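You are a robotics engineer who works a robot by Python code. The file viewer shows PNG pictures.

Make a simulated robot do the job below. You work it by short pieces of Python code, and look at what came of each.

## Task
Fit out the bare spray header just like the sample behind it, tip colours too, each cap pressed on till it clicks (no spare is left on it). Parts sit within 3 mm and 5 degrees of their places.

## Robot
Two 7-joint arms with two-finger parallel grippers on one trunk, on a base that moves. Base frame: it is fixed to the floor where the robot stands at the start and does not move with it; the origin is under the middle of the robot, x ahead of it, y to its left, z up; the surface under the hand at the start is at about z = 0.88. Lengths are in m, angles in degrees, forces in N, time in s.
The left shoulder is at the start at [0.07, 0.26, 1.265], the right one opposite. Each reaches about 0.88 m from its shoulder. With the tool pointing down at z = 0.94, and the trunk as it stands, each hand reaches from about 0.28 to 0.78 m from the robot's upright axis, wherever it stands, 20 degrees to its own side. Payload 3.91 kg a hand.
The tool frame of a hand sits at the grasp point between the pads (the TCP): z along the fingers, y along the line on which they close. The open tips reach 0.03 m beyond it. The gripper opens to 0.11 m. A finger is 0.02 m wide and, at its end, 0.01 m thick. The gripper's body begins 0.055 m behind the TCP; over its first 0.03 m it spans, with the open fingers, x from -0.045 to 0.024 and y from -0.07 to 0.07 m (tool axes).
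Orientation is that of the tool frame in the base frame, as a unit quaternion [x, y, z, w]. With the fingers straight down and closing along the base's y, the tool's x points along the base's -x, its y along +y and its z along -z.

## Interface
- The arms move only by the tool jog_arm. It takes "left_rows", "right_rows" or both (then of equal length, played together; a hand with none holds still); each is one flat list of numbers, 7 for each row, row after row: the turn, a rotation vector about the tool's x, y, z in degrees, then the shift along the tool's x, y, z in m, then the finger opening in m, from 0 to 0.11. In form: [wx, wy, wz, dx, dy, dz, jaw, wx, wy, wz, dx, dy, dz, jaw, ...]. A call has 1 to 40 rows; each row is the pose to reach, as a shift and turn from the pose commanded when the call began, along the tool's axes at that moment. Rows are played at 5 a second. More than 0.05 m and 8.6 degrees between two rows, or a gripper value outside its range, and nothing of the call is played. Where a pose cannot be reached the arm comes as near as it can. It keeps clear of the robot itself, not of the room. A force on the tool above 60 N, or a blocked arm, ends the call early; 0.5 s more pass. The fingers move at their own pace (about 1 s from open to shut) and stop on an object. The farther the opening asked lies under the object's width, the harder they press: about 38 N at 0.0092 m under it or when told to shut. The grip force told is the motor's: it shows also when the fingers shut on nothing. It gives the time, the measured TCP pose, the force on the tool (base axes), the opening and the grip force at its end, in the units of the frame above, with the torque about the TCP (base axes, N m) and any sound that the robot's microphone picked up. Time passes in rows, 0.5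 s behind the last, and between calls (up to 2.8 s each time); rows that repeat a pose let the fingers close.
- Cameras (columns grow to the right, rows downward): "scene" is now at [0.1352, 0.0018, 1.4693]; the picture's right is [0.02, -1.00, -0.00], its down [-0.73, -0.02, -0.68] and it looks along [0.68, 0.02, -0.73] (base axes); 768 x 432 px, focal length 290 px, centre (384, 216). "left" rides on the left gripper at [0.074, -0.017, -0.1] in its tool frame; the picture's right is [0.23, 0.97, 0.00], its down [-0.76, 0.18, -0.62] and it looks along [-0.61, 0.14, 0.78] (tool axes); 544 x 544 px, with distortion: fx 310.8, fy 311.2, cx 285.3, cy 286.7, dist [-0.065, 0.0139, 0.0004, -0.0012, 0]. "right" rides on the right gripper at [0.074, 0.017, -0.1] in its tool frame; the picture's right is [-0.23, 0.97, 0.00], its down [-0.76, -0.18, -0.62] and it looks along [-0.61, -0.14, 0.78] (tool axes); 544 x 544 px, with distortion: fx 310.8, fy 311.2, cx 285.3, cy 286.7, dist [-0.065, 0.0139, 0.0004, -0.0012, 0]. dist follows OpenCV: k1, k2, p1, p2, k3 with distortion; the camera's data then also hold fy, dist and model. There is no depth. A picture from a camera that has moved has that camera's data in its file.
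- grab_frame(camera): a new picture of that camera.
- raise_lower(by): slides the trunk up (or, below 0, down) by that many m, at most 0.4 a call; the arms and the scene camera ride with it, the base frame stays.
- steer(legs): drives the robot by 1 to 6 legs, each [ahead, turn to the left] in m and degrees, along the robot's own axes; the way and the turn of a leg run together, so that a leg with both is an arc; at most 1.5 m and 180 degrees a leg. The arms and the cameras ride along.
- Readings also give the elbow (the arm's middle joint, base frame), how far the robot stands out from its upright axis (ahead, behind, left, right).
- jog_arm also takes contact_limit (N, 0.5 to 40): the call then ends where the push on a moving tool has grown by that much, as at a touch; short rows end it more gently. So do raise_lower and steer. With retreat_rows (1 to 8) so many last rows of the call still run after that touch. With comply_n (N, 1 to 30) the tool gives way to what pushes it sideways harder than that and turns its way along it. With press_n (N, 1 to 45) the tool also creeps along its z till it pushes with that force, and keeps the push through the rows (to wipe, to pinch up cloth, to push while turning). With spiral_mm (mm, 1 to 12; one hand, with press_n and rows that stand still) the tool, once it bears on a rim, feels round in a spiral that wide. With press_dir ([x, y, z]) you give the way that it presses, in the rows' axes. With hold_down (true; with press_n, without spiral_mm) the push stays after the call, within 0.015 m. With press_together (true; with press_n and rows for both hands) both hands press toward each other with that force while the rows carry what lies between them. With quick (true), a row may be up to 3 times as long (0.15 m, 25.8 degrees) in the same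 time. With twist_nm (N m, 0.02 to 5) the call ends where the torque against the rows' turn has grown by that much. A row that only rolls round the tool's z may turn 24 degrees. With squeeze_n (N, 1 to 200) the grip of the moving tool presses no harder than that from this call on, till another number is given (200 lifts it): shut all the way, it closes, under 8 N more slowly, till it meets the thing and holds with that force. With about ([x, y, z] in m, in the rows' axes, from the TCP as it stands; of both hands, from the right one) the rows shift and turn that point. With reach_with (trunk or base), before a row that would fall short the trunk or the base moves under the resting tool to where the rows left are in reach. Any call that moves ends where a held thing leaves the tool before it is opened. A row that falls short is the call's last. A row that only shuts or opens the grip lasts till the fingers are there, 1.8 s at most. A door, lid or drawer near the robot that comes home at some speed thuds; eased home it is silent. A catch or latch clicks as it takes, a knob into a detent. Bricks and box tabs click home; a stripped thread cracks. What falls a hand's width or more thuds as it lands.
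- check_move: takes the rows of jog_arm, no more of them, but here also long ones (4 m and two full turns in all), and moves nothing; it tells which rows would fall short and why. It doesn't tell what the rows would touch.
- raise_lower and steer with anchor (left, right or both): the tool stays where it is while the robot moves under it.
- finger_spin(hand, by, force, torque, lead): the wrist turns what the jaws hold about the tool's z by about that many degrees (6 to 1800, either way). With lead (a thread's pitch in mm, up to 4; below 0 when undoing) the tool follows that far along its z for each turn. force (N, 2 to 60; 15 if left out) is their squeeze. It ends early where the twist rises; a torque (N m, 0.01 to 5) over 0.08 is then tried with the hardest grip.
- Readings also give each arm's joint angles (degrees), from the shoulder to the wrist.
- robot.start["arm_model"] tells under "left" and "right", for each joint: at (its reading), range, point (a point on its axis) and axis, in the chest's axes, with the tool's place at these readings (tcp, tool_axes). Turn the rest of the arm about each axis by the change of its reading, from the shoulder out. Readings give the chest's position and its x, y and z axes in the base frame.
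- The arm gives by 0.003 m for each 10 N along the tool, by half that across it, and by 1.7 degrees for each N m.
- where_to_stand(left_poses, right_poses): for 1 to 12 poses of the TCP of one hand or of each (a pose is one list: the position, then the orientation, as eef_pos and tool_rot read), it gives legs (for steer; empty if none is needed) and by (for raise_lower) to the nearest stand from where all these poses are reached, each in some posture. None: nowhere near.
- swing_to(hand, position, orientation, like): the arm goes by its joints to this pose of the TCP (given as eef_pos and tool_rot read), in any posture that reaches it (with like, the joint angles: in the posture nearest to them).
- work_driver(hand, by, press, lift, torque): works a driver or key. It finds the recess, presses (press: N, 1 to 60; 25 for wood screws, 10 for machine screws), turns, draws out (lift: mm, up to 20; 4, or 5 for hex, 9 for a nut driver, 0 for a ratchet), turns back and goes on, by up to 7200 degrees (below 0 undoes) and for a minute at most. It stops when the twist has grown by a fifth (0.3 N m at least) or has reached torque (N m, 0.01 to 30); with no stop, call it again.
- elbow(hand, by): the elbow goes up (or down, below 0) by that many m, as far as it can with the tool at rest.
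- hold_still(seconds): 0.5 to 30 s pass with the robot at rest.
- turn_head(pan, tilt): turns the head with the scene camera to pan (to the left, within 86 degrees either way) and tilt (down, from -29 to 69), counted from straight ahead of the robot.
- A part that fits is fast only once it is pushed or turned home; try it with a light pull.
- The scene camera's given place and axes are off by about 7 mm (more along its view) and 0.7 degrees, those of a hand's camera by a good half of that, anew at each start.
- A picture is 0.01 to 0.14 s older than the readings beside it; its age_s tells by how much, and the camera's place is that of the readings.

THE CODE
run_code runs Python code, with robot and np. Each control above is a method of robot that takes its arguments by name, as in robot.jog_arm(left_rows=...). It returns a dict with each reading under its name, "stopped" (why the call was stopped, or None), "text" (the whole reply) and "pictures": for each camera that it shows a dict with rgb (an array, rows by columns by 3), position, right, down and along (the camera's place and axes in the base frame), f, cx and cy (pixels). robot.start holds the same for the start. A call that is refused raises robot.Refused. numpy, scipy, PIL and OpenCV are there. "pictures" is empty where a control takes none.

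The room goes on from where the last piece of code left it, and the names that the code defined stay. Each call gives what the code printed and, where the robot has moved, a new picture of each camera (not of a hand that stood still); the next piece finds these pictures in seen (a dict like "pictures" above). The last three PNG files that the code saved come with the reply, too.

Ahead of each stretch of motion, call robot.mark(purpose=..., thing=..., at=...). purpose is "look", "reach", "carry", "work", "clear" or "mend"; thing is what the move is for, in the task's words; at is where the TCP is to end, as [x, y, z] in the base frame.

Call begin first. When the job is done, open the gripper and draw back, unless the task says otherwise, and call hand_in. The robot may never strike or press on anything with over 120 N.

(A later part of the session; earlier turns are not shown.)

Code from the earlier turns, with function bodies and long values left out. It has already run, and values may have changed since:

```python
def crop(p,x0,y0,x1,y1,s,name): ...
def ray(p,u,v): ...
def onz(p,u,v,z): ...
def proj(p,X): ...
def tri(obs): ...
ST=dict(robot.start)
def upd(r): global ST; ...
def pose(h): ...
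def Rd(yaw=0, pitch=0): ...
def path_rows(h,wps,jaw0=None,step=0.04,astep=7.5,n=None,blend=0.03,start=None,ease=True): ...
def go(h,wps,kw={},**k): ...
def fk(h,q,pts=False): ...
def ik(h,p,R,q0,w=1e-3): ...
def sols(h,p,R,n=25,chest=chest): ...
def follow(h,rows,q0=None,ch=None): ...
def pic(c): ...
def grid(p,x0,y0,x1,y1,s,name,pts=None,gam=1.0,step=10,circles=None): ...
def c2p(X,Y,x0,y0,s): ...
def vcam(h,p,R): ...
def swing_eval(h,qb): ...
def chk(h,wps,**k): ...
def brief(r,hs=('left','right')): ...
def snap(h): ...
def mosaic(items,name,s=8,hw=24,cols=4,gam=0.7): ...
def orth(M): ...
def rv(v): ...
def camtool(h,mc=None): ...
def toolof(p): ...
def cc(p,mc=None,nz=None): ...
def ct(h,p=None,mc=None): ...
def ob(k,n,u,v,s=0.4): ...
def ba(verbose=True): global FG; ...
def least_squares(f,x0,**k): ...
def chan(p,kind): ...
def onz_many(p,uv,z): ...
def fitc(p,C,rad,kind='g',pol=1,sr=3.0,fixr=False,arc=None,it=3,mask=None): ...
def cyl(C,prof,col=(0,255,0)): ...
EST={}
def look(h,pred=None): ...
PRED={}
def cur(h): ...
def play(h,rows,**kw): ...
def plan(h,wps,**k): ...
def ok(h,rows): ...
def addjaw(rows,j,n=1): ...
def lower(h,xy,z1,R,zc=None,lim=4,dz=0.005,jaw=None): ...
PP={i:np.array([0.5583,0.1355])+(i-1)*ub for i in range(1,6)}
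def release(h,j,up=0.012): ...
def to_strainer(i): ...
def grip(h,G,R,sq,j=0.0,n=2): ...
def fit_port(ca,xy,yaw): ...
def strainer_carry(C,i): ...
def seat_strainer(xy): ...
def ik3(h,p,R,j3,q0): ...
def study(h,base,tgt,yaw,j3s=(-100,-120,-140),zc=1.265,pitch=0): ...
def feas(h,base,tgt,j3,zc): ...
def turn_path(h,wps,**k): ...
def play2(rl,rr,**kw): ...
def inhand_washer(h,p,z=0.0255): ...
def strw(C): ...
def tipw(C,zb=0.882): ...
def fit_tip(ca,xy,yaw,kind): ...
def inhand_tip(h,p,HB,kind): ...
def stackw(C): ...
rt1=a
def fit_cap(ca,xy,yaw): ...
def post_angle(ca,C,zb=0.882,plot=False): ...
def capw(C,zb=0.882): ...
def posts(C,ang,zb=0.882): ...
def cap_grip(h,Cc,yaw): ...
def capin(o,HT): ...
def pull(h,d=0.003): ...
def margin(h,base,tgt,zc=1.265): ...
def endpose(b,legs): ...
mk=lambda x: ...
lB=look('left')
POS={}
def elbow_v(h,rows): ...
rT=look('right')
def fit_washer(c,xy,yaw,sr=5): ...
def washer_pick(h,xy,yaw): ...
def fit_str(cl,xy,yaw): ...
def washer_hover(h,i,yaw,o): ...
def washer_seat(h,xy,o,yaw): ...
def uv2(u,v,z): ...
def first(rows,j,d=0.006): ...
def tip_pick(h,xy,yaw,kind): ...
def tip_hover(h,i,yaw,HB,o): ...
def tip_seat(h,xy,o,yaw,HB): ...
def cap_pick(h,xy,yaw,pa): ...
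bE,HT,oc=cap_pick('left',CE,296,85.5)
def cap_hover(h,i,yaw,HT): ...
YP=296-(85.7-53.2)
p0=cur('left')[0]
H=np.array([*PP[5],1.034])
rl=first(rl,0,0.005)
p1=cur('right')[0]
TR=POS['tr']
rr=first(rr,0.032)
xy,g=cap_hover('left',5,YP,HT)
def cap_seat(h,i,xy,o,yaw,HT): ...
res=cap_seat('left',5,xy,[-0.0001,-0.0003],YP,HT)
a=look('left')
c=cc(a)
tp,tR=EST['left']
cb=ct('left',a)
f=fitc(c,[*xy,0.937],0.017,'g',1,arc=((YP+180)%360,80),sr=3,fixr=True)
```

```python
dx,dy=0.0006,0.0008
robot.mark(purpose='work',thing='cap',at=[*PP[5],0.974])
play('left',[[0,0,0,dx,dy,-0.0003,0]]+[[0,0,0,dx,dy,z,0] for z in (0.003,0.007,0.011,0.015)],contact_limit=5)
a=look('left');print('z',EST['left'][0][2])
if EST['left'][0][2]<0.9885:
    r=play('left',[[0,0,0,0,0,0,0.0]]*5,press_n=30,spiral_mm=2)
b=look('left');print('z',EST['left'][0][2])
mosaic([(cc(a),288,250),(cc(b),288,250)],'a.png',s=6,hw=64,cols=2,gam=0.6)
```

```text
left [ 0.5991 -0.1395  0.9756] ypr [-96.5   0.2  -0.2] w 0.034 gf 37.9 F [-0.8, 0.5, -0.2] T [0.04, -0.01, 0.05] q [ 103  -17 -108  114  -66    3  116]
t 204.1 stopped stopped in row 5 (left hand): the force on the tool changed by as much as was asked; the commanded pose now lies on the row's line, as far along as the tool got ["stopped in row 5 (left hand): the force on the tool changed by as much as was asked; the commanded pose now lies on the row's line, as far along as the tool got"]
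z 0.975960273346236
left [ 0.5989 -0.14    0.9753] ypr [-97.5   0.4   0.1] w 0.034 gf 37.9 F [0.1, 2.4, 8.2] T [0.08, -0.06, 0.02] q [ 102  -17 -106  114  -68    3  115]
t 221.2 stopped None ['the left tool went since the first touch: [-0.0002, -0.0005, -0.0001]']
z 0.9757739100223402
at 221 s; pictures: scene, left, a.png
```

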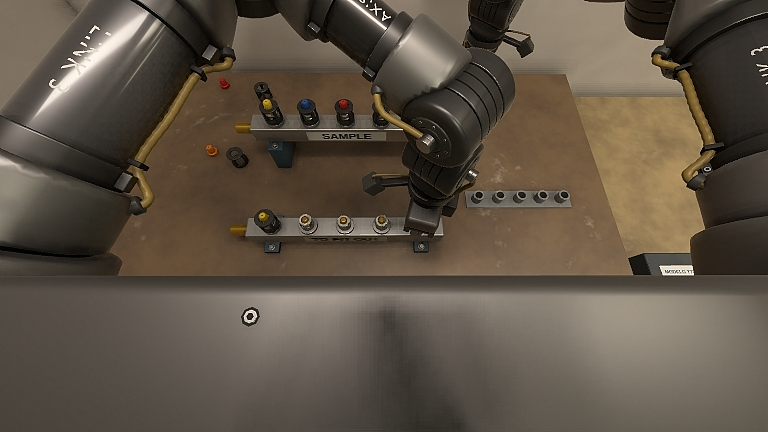

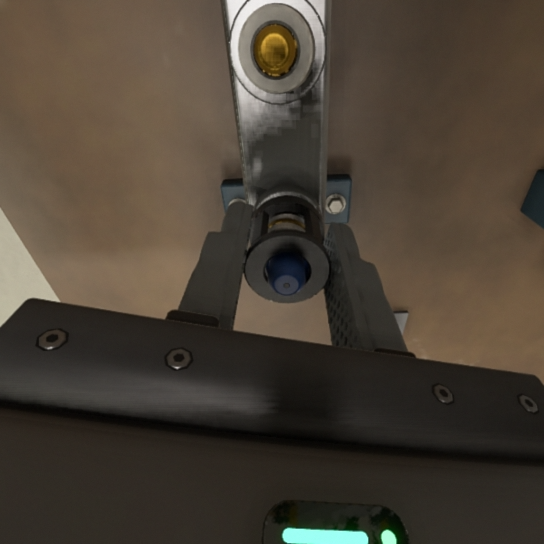

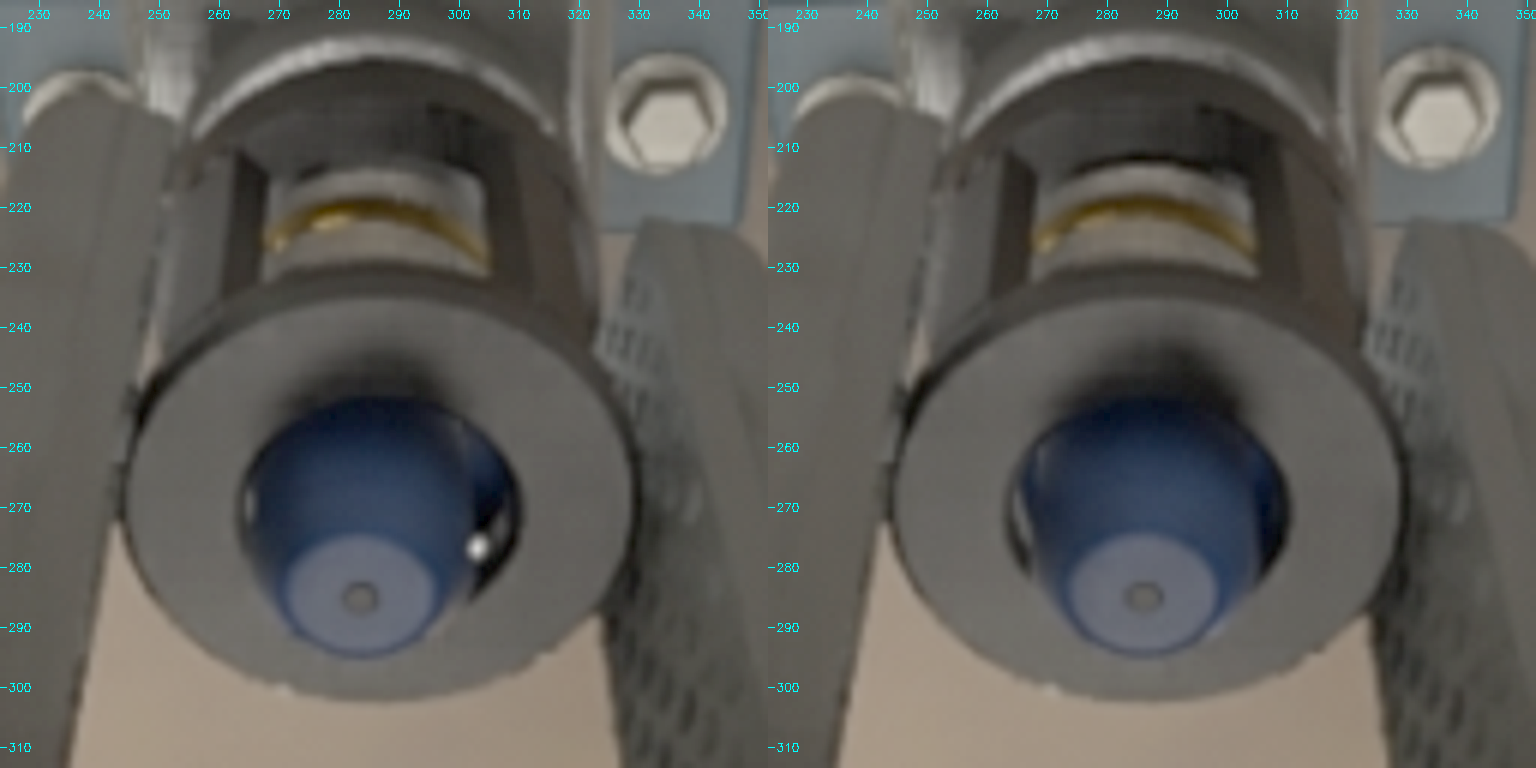

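```python
r=play('left',[[0,0,0,0,0,0,0.0]]*5,press_n=30)
b=look('left');print('z',EST['left'][0][2])
mosaic([(cc(b),288,250)],'a.png',s=6,hw=64,cols=1,gam=0.6)
```

```text
left [ 0.5984 -0.1395  0.9745] ypr [-96.2   0.5   0.1] w 0.034 gf 38.4 F [1.5, 5.8, 27.9] T [0.0, -0.05, 0.05] q [ 101  -17 -106  114  -68    2  116]
t 222.3 stopped None ['heard: snap']
z 0.9738541681961803
at 222 s; pictures: scene, a.png
```

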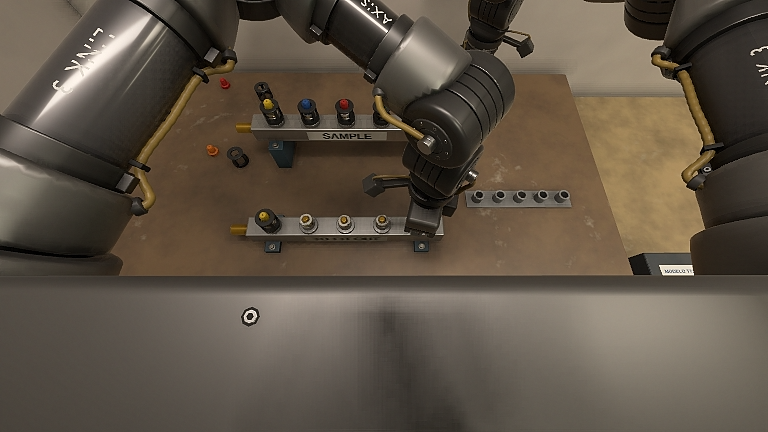

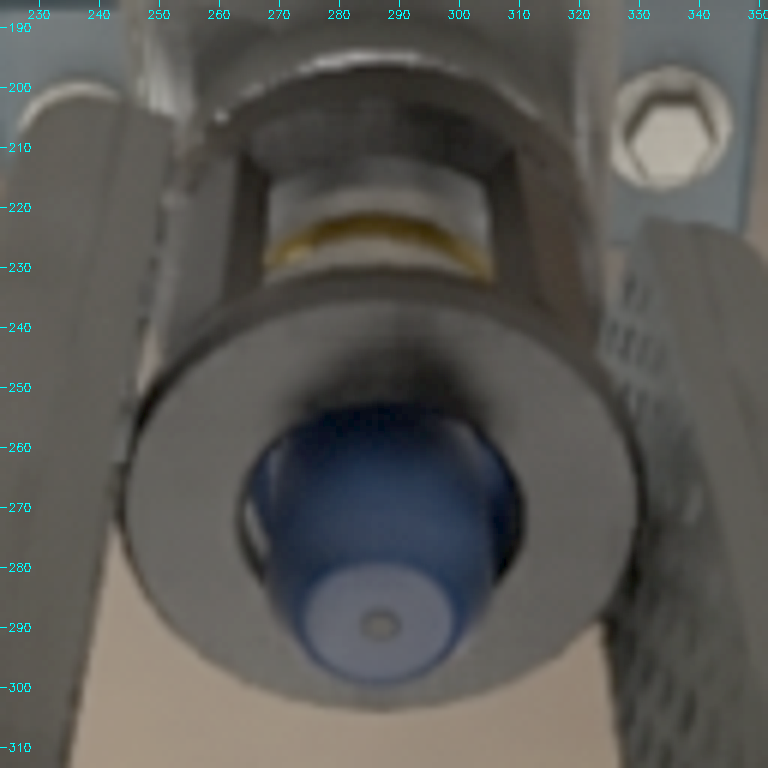

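```python
r=pull('left',0.002)
```

```text
left [ 0.5984 -0.1395  0.9745] ypr [-96.3   0.5   0.1] w 0.034 gf 38.3 F [-0.2, 5.9, 23.7] T [0.08, -0.03, 0.03] q [ 101  -17 -106  114  -68    2  116]
t 223.2 stopped None []
rose 0.0006458318038197186
at 223 s; pictures: scene
```

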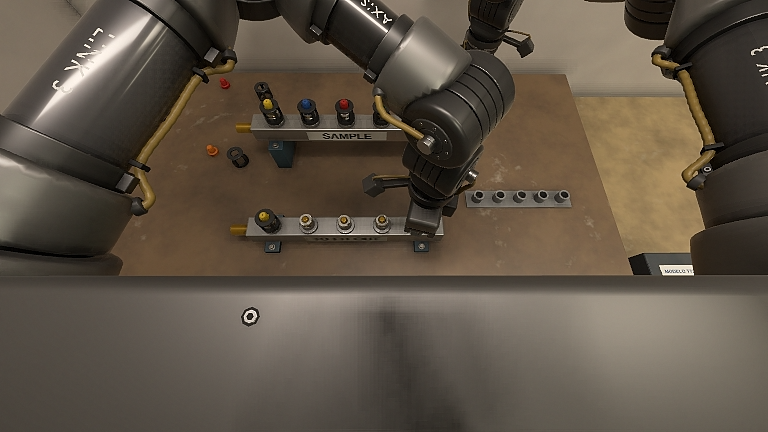

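```python
r=play('left',[[0,0,0,0,0,-z,0.0] for z in (0.004,0.008,0.0105,0.0105,0.0105)])
PRED['left']=None;b2=look('left');print(EST['left'][0])
mosaic([(cc(b),288,250),(cc(b2),288,250)],'a.png',s=6,hw=64,cols=2,gam=0.6)
```

```text
left [ 0.5995 -0.1413  0.9776] ypr [-96.3   0.6  -0.3] w 0.034 gf 37.8 F [1.3, 3.5, -0.2] T [0.12, -0.04, 0.02] q [ 102  -17 -106  114  -68    3  116]
t 224.3 stopped None ['heard: pop']
[ 0.5984 -0.1412  0.9774]
at 224 s; pictures: scene, left, a.png
```

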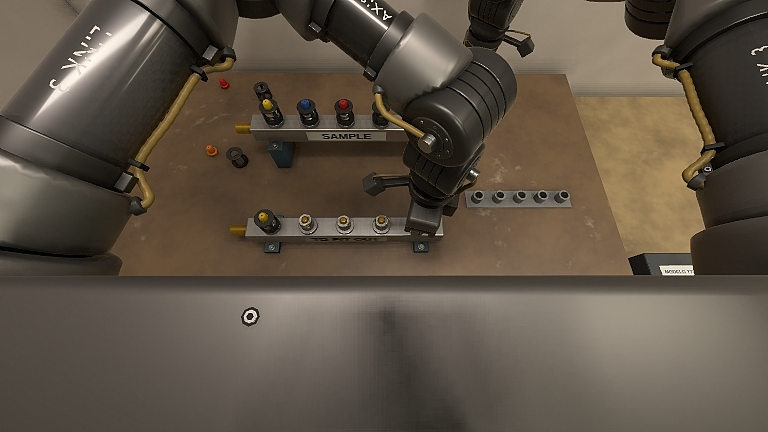

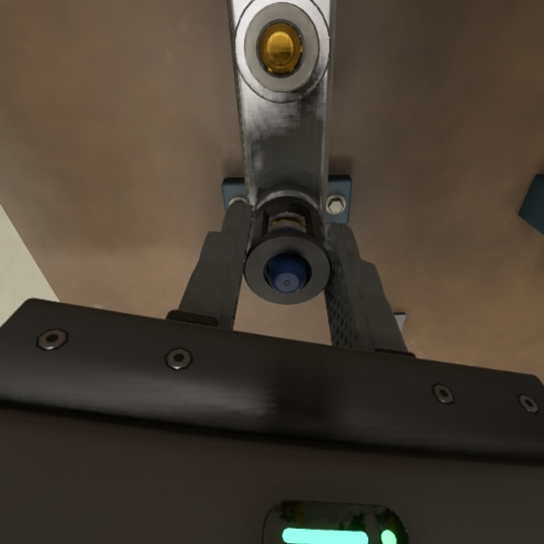

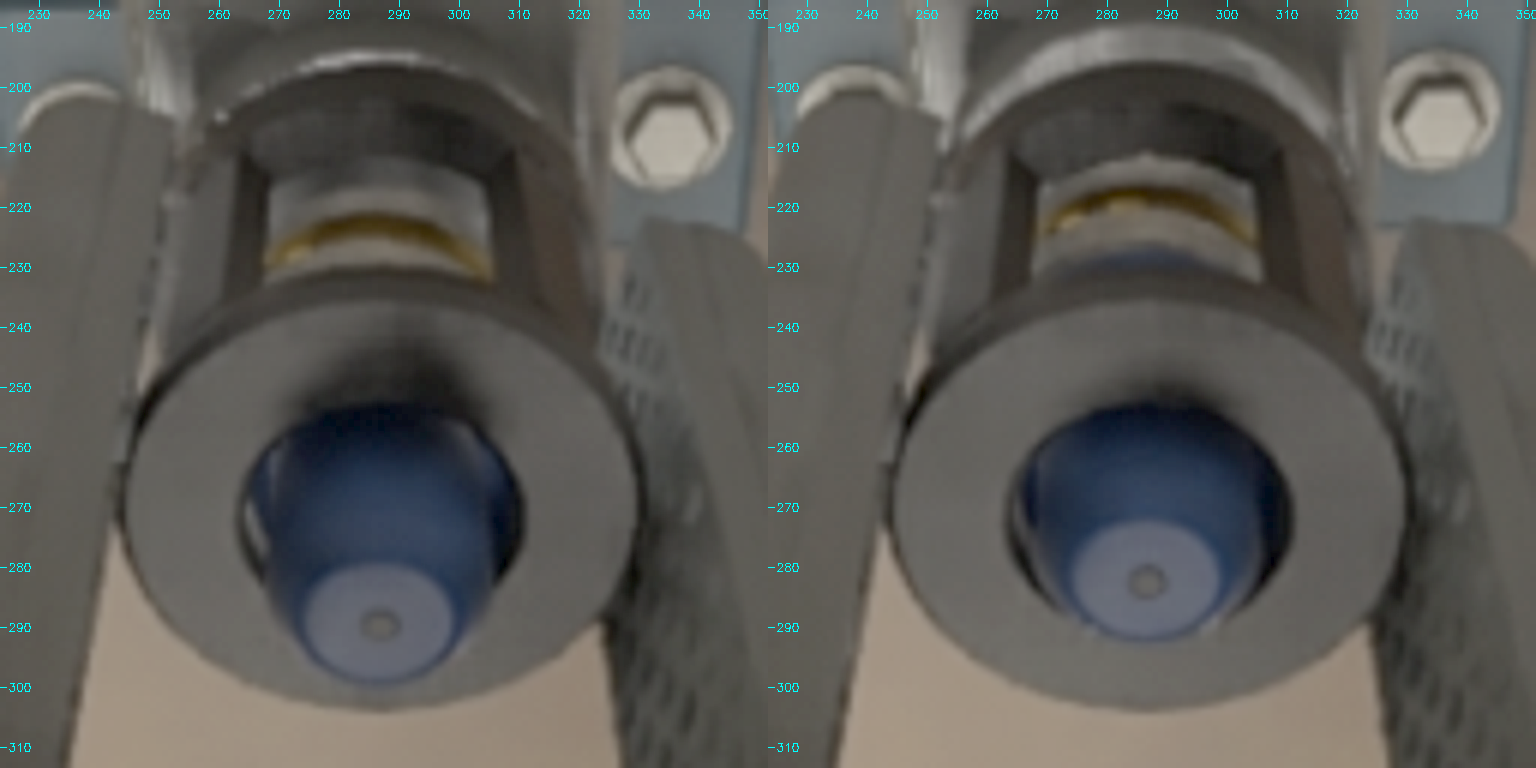

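```python
p0,r0=cur('left');d=r0.inv().apply([0.0002,0.0005,0])
robot.mark(purpose='mend',thing='cap',at=[*PP[5],0.974])
rows=plan('left',[(p0+[0.0002,0.0005,0.018],Rd(YP),0)],n=4,blend=0)
play('left',rows)
a=look('left');c=cc(a);tp,tR=EST['left'];cb=ct('left',a)
f=fitc(c,[*PP[5],0.937],0.017,'g',1,arc=((YP+180)%360,80),sr=4,fixr=True);print('port in tool',tR.inv().apply(f[0]-tp),f)
g=fitc(cb,[0,0,HT+0.0335],0.017,'g',-1,arc=(0,55),sr=3,fixr=True);print('ring',g)
print('top',fitc(cb,[0,0,HT],0.017,[1,0,-1.1],-1,arc=(180,50),sr=5,fixr=True))
mosaic([(c,288,240,None,cyl(f[0],[(0.937,0.017),(0.938,0.0122)]))],'a.png',s=6,hw=70,cols=1,gam=0.6)
```

```text
left [ 0.5966 -0.1397  0.9949] ypr [-96.3  -0.2   0. ] w 0.034 gf 38.1 F [-0.3, 0.0, -0.1] T [0.0, 0.02, 0.05] q [ 104  -16 -104  116  -69    4  117]
t 225.6 stopped None []
meas-pred mm [-1.7  0.1 -1.1] [-0.19  0.02  0.14]
port in tool [0.0002 0.0005 0.0577] (array([ 0.5981, -0.1406,  0.937 ]), 0.017, 0.097, 32)
ring (array([-0.0005, -0.0004,  0.0319]), 0.017, 0.054, 19)
top (array([-0.0003, -0.0003, -0.0016]), 0.017, 0.128, 21)
at 226 s; pictures: scene, left, a.png
```

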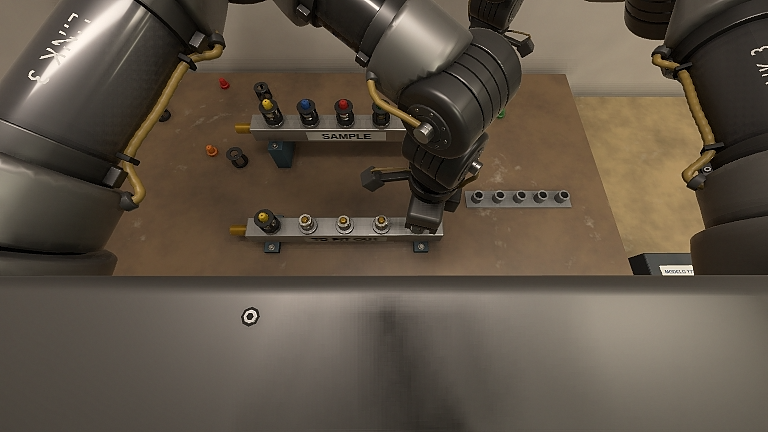

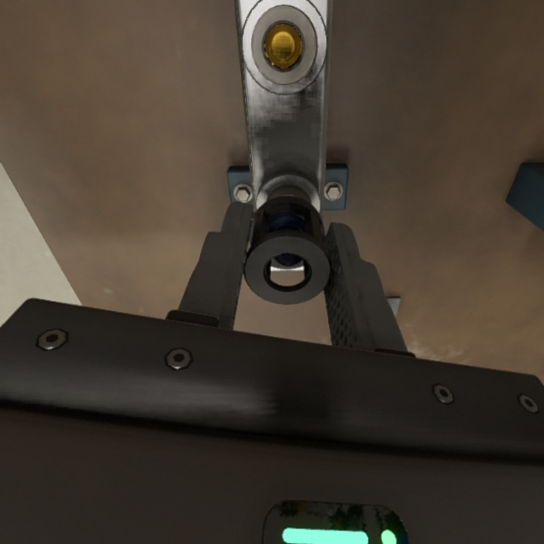

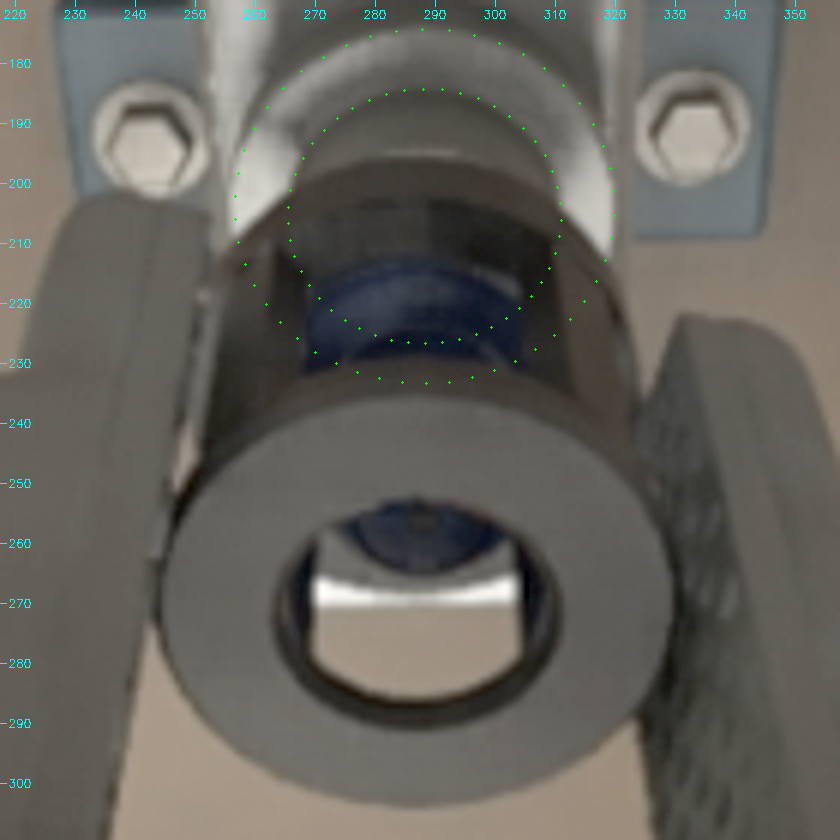

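```python
dx,dy=0.0007,0.0007
robot.mark(purpose='work',thing='cap',at=[*PP[5],0.974])
play('left',[[0,0,0,dx,dy,0.001,0]]+[[0,0,0,dx,dy,z,0] for z in (0.005,0.009,0.013,0.017,0.021,0.023)],contact_limit=5)
a=look('left');z=EST['left'][0][2];print('z',z)
if z<0.979: r=play('left',[[0,0,0,0,0,0,0.0]]*6,press_n=35)
b=look('left');print('z',EST['left'][0][2])
mosaic([(cc(a),288,250),(cc(b),288,250)],'a.png',s=6,hw=64,cols=2,gam=0.6)
```

```text
left [ 0.5995 -0.1416  0.9861] ypr [-96.3   0.    0. ] w 0.034 gf 38.4 F [0.2, 0.7, 0.4] T [0.02, 0.02, 0.02] q [ 102  -16 -105  115  -69    3  116]
t 227.0 stopped stopped in row 5 (left hand): the force on the tool changed by as much as was asked; the commanded pose now lies on the row's line, as far along as the tool got ["stopped in row 5 (left hand): the force on the tool changed by as much as was asked; the commanded pose now lies on the row's line, as far along as the tool got"]
z 0.9862080182048185
z 0.9862080182048185
at 227 s; pictures: scene, left, a.png
```

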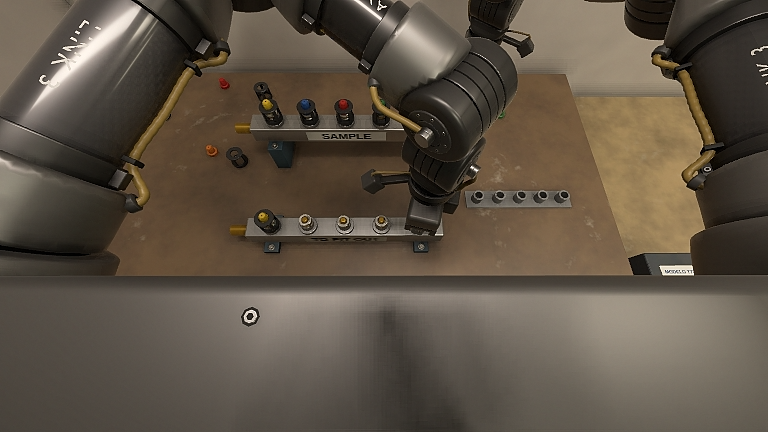

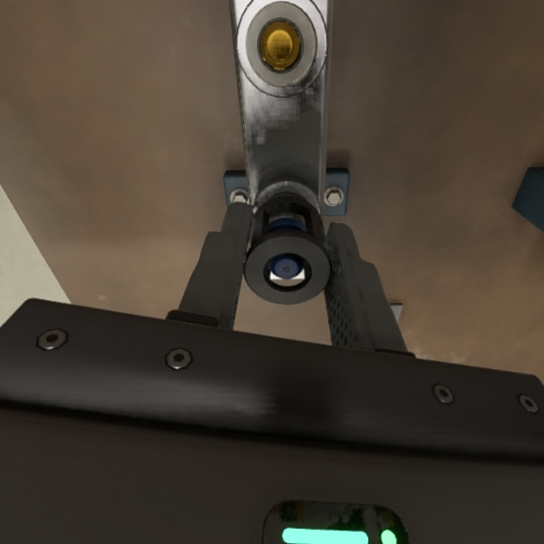

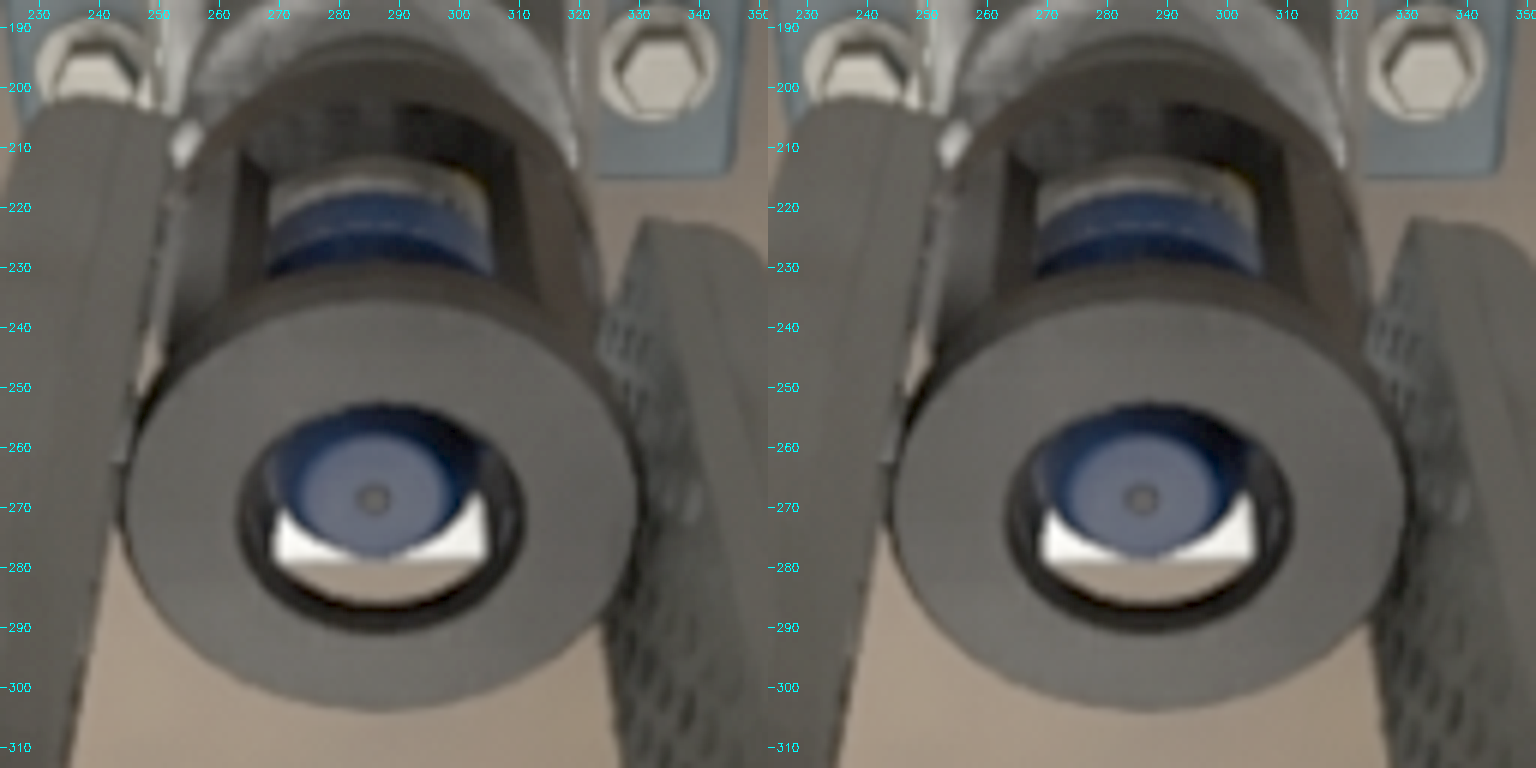

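```python
r=play('left',[[0,0,0,0,0,0,0.0]]*5,press_n=35,spiral_mm=2)
b=look('left');print('z',EST['left'][0][2])
mosaic([(cc(b),288,250)],'a.png',s=6,hw=64,cols=1,gam=0.6)
```

```text
left [ 0.598  -0.1399  0.9734] ypr [-96.2   0.1  -0.1] w 0.034 gf 38.0 F [-3.5, 0.2, -1.9] T [0.01, 0.03, -0.01] q [ 101  -16 -106  114  -69    2  116]
t 229.8 stopped stopped in row 5 (left hand): it sank and bears again, or is held from two sides; the commanded pose is now the measured one ['the left tool went since the first touch: [-0.0002, 0.0011, -0.0127]', 'heard: snap', 'stopped in row 5 (left hand): it sank and bears again, or is held from two sides; the commanded pose is now the measured one']
z 0.972604972310569
at 230 s; pictures: scene, left, a.png
```

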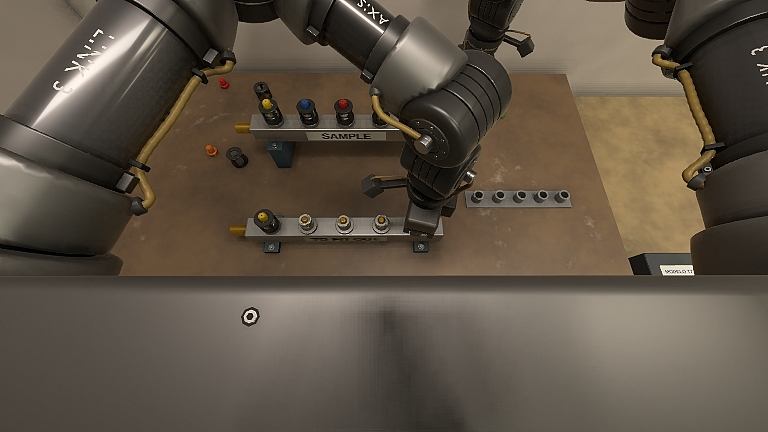

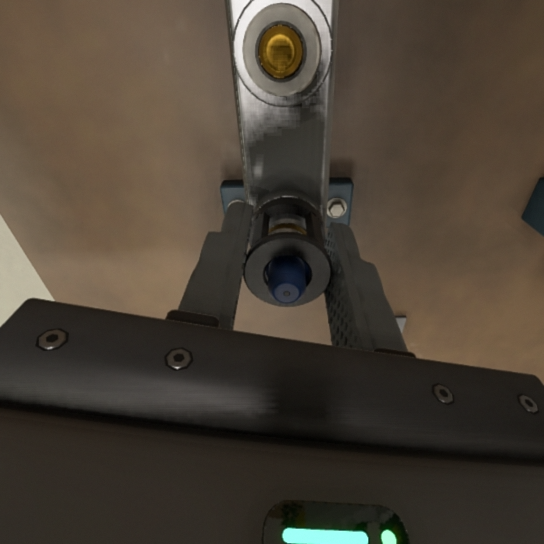

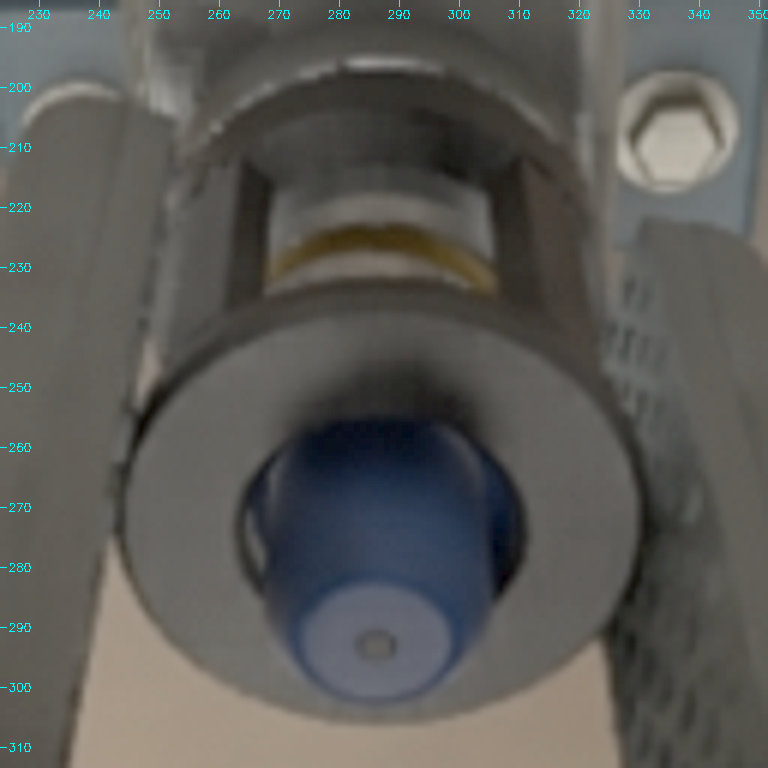

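```python
def pull_to(h,F):
    f=ST[h+'_wrist_force'][2];d=(F+f)/3100.
    n=max(1,int(np.ceil(d/0.003)))
    rows=[[0,0,0,0,0,-d*(k+1)/n,0.0] for k in range(n)]+[[0,0,0,0,0,-d,0.0]]*2
    robot.mark(purpose='work',thing='cap',at=list(pose(h)[0]))
    r=play(h,rows);PRED[h]=None;EST[h]=None
    return 'pop' not in r['text'] and ST[h+'_wrist_force'][2]<-0.5*F
held=pull_to('left',5.5);print(held)
if held: held=pull_to('left',10);print(held)
b2=look('left');mosaic([(cc(b),288,250),(cc(b2),288,250)],'a.png',s=6,hw=64,cols=2,gam=0.6)
```

```text
left [ 0.598  -0.1399  0.9734] ypr [-96.2   0.1  -0.1] w 0.034 gf 38.2 F [-2.0, -0.3, -5.0] T [-0.06, -0.01, -0.01] q [ 101  -16 -106  114  -69    2  116]
t 230.5 stopped None []
True
left [ 0.598  -0.1399  0.9734] ypr [-96.2   0.1  -0.1] w 0.034 gf 38.0 F [-4.3, 1.1, -7.7] T [-0.05, 0.02, -0.03] q [ 101  -16 -106  114  -69    2  116]
t 231.2 stopped None []
True
at 231 s; pictures: scene, a.png
```

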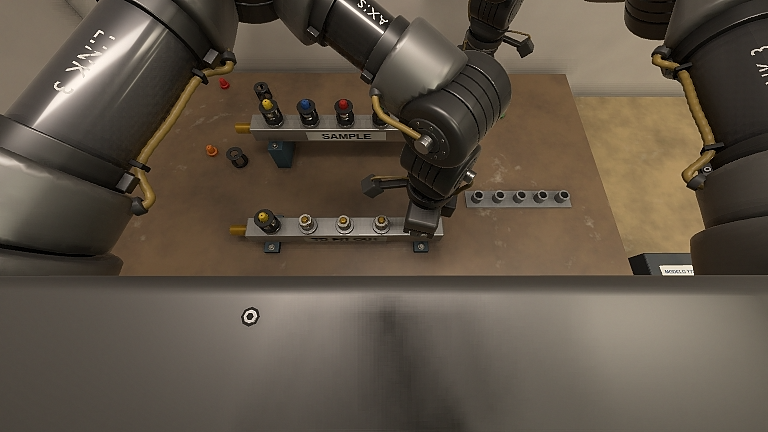

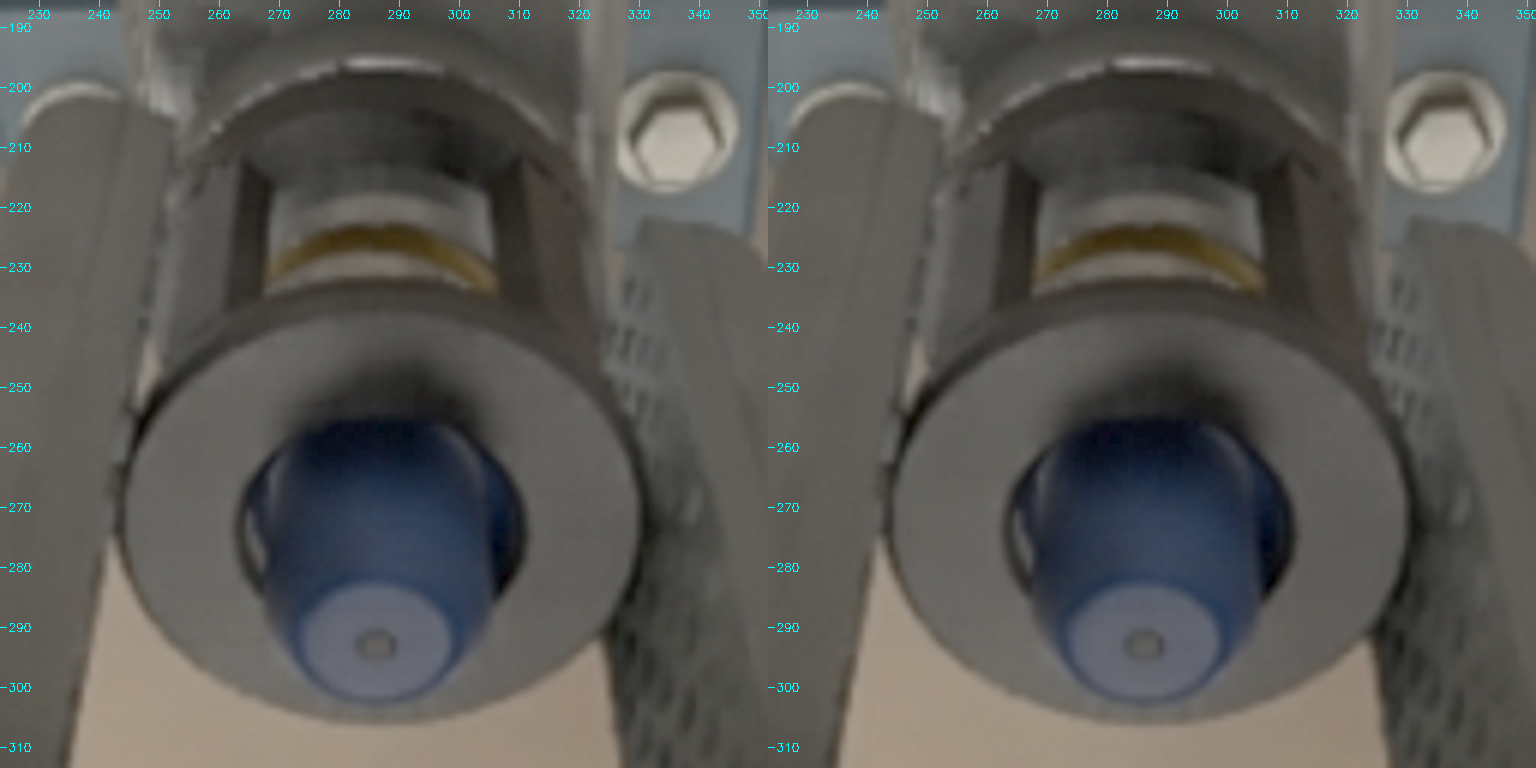

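```python
release('left',0.046);a=look('left')
HB,ot,rr_=tip_pick('right',POS['tr'],98,'r')
CC=fit_cap(cc(lB),POS['cC'],298);print(CC,post_angle(cc(lB),CC),post_angle(cc(rT),CC),post_angle(cc(rt1),POS['cB']))
mosaic([(cc(lB),379,196,posts(CC,21),capw(CC)),(cc(rT),187,298,posts(CC,21),capw(CC))],'a.png',s=10,hw=32,cols=2,gam=0.5)
```

```text
left [ 0.5983 -0.1401  0.9732] ypr [-96.2   0.    0. ] w 0.046 gf 0.1 F [0.2, -0.6, -0.2] T [0.02, -0.01, 0.03] q [ 100  -16 -106  114  -69    2  116]
t 232.4 stopped None []
meas-pred mm [ 0.3 -0.2 -0.1] [-0.04 -0.06  0.01]
meas-pred mm [-3.  -0.2 -1.2] [-0.16 -0.01 -0.08]
tip (array([ 0.9589, -0.2249,  0.888 ]), np.float64(0.011208377697119873), 0.055, 24) (array([ 0.9588, -0.2248,  0.882 ]), 0.0111, 0.085, 30)
[ 0.9569 -0.2248  0.9438] shift [-0.0011 -0.0002]
right [ 0.96   -0.2255  0.9198] ypr [97.9  0.2  0.2] w 0.0132 gf 13.6 F [0.3, 0.8, 0.6] T [-0.02, 0.02, -0.01] q [  94    8 -127   54  -61   23   51]
t 234.6 stopped None []
meas-pred mm [ 0.5 -0.7  0.4] [-0.15  0.09 -0.07]
HB 0.038221669321989116
hole (array([0.0002, 0.0001, 0.0159]), np.float64(0.001223142623429512), 0.047, 72)
cap (array([0.9107, 0.2723, 0.918 ]), np.float64(0.017164712001843257), 0.216, 39) (array([0.912 , 0.2722, 0.882 ]), 0.017, 0.093, 24)
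[0.9107 0.2723] (np.float64(22.0), np.float64(29.0), np.float64(32.6)) (np.float64(56.0), np.float64(34.2), np.float64(38.2)) (np.float64(11.0), np.float64(21.6), np.float64(28.1))
at 235 s; pictures: scene, right, left, b.png, a.png
```

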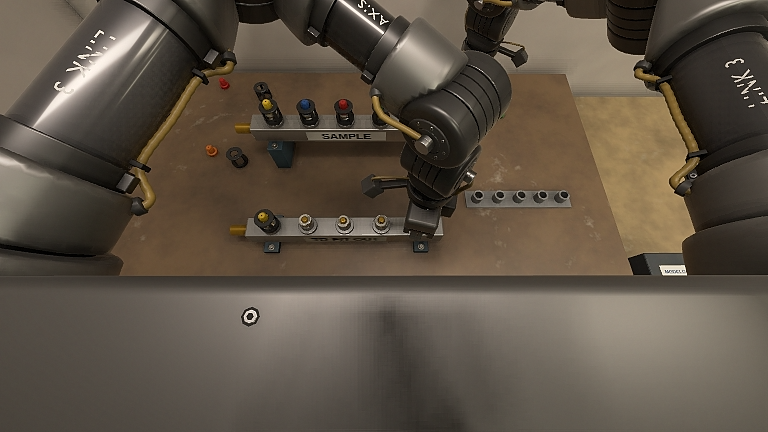

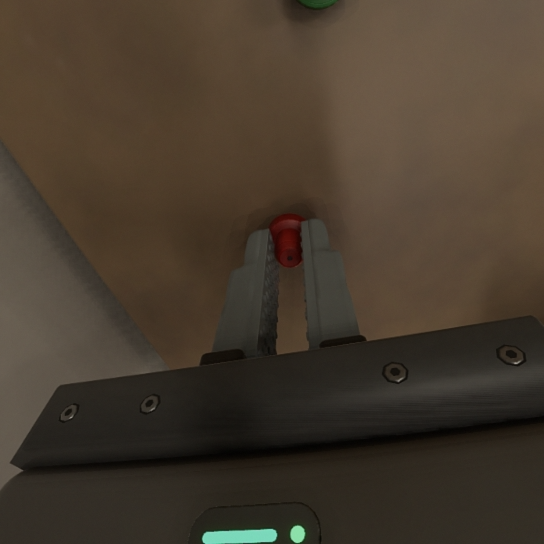

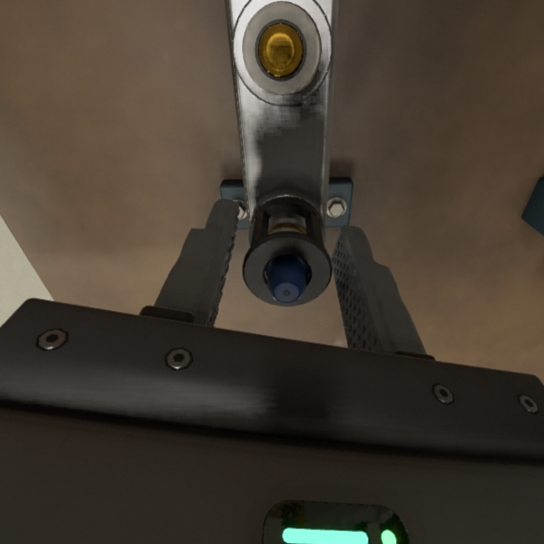

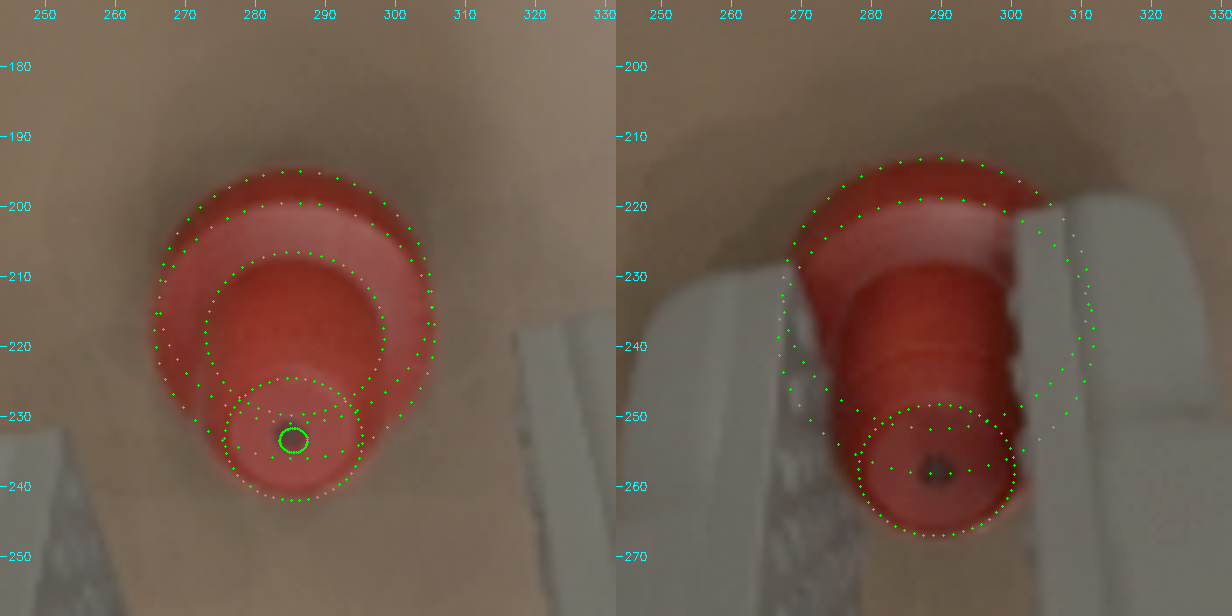

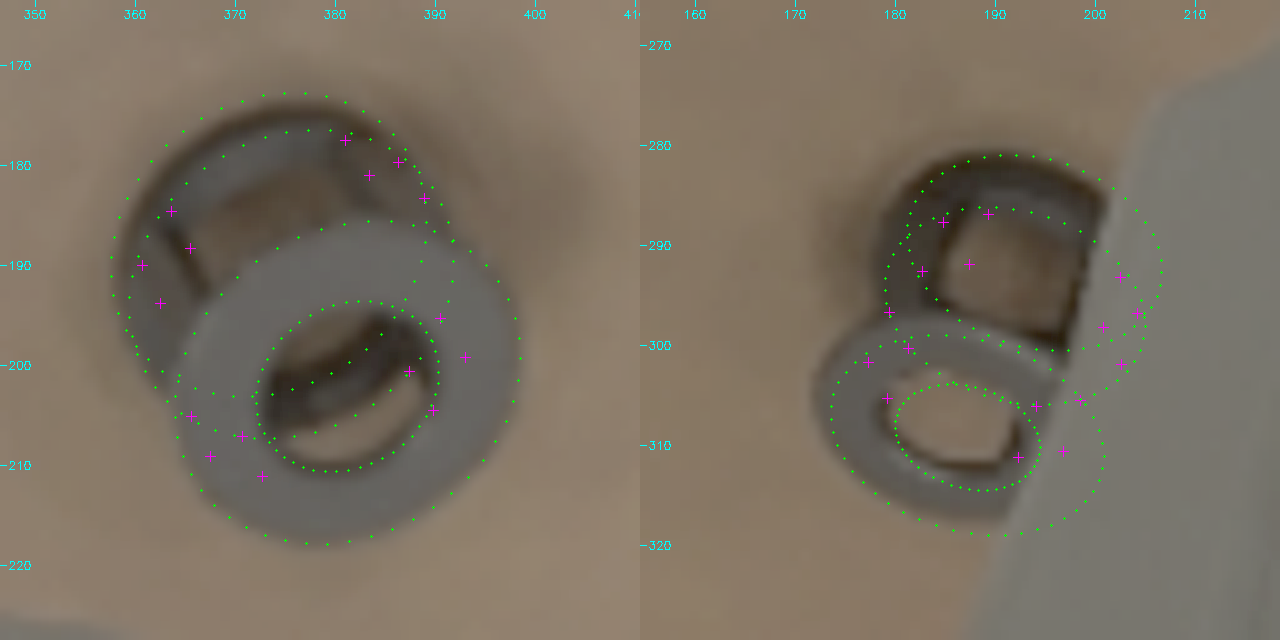

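```python
p0=cur('left')[0]
rl=plan('left',[(p0+[0,0,0.065],Rd(YP),0.046),(uv2(0.66,-0.08,1.105),Rd(262),0.046),(uv2(0.86,0.10,1.10),Rd(258),0.046),([*CC,1.04],Rd(258),0.046),([*CC,0.962],Rd(258),0.046)],step=0.034,blend=0.02)
rl=first(rl,0.046);print(elbow_v('left',rl).max())
p1=cur('right')[0];H=np.array([*PP[3],1.024])
rr=plan('right',[(p1+[0,0,0.06],Rd(98),0),([0.89,-0.26,1.04],Rd(98),0),([0.73,-0.25,1.065],Rd(98),0),(H+[0.01,-0.04,0.04],Rd(98),0),(H,Rd(98),0)],n=len(rl)-1,blend=0.02)
rr=first(rr,0,0.005);print(len(rl),np.linalg.norm(np.diff(rr[:,3:6],axis=0),axis=1).max())
PL=p0+cur('left')[1].apply(rl[:,3:6]);PR=p1+cur('right')[1].apply(rr[:,3:6]);print('least hand distance',np.linalg.norm(PL-PR,axis=1).min())
robot.mark(purpose='carry',thing='red tip (right hand); left hand goes to a cap',at=[*PP[3],1.0])
play2(rl,rr)
F=tip_hover('right',3,98,HB,ot)
```

```text
0.241
24 0.029224436248868783
least hand distance 0.3193342634200288
left [0.9134 0.2716 0.9652] ypr [-102.1   -0.    -0.2] w 0.046 gf 0.1 F [0.6, -0.3, 0.6] T [-0.01, -0.03, 0.0] q [  96   15 -128   46  -67   29   15]
right [ 0.5778 -0.0042  1.0237] ypr [98.  -0.3 -0. ] w 0.0132 gf 13.7 F [-0.4, 0.3, -1.1] T [-0.03, 0.0, 0.02] q [ 109  -16 -102  116  -66    8  132]
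t 239.9 stopped None []
meas-pred mm [-0.3 -0.9  0.2] [ 0.37 -0.01  0.01]
[ 0.578  -0.0036  1.0241]
shoulder (array([ 0.5781, -0.0023,  0.937 ]), 0.017, 0.069, 32) 
seal hole (array([ 0.5771, -0.0036,  0.9615]), 0.0067, 0.142, 38) 
flange (array([ 0.5772, -0.0035,  0.9545]), 0.0112, 0.111, 28)
hole (array([0.0002, 0.0001, 0.0159]), np.float64(0.0011797463779393018), 0.045, 72)
at 240 s; pictures: scene, right, left, a.png
```

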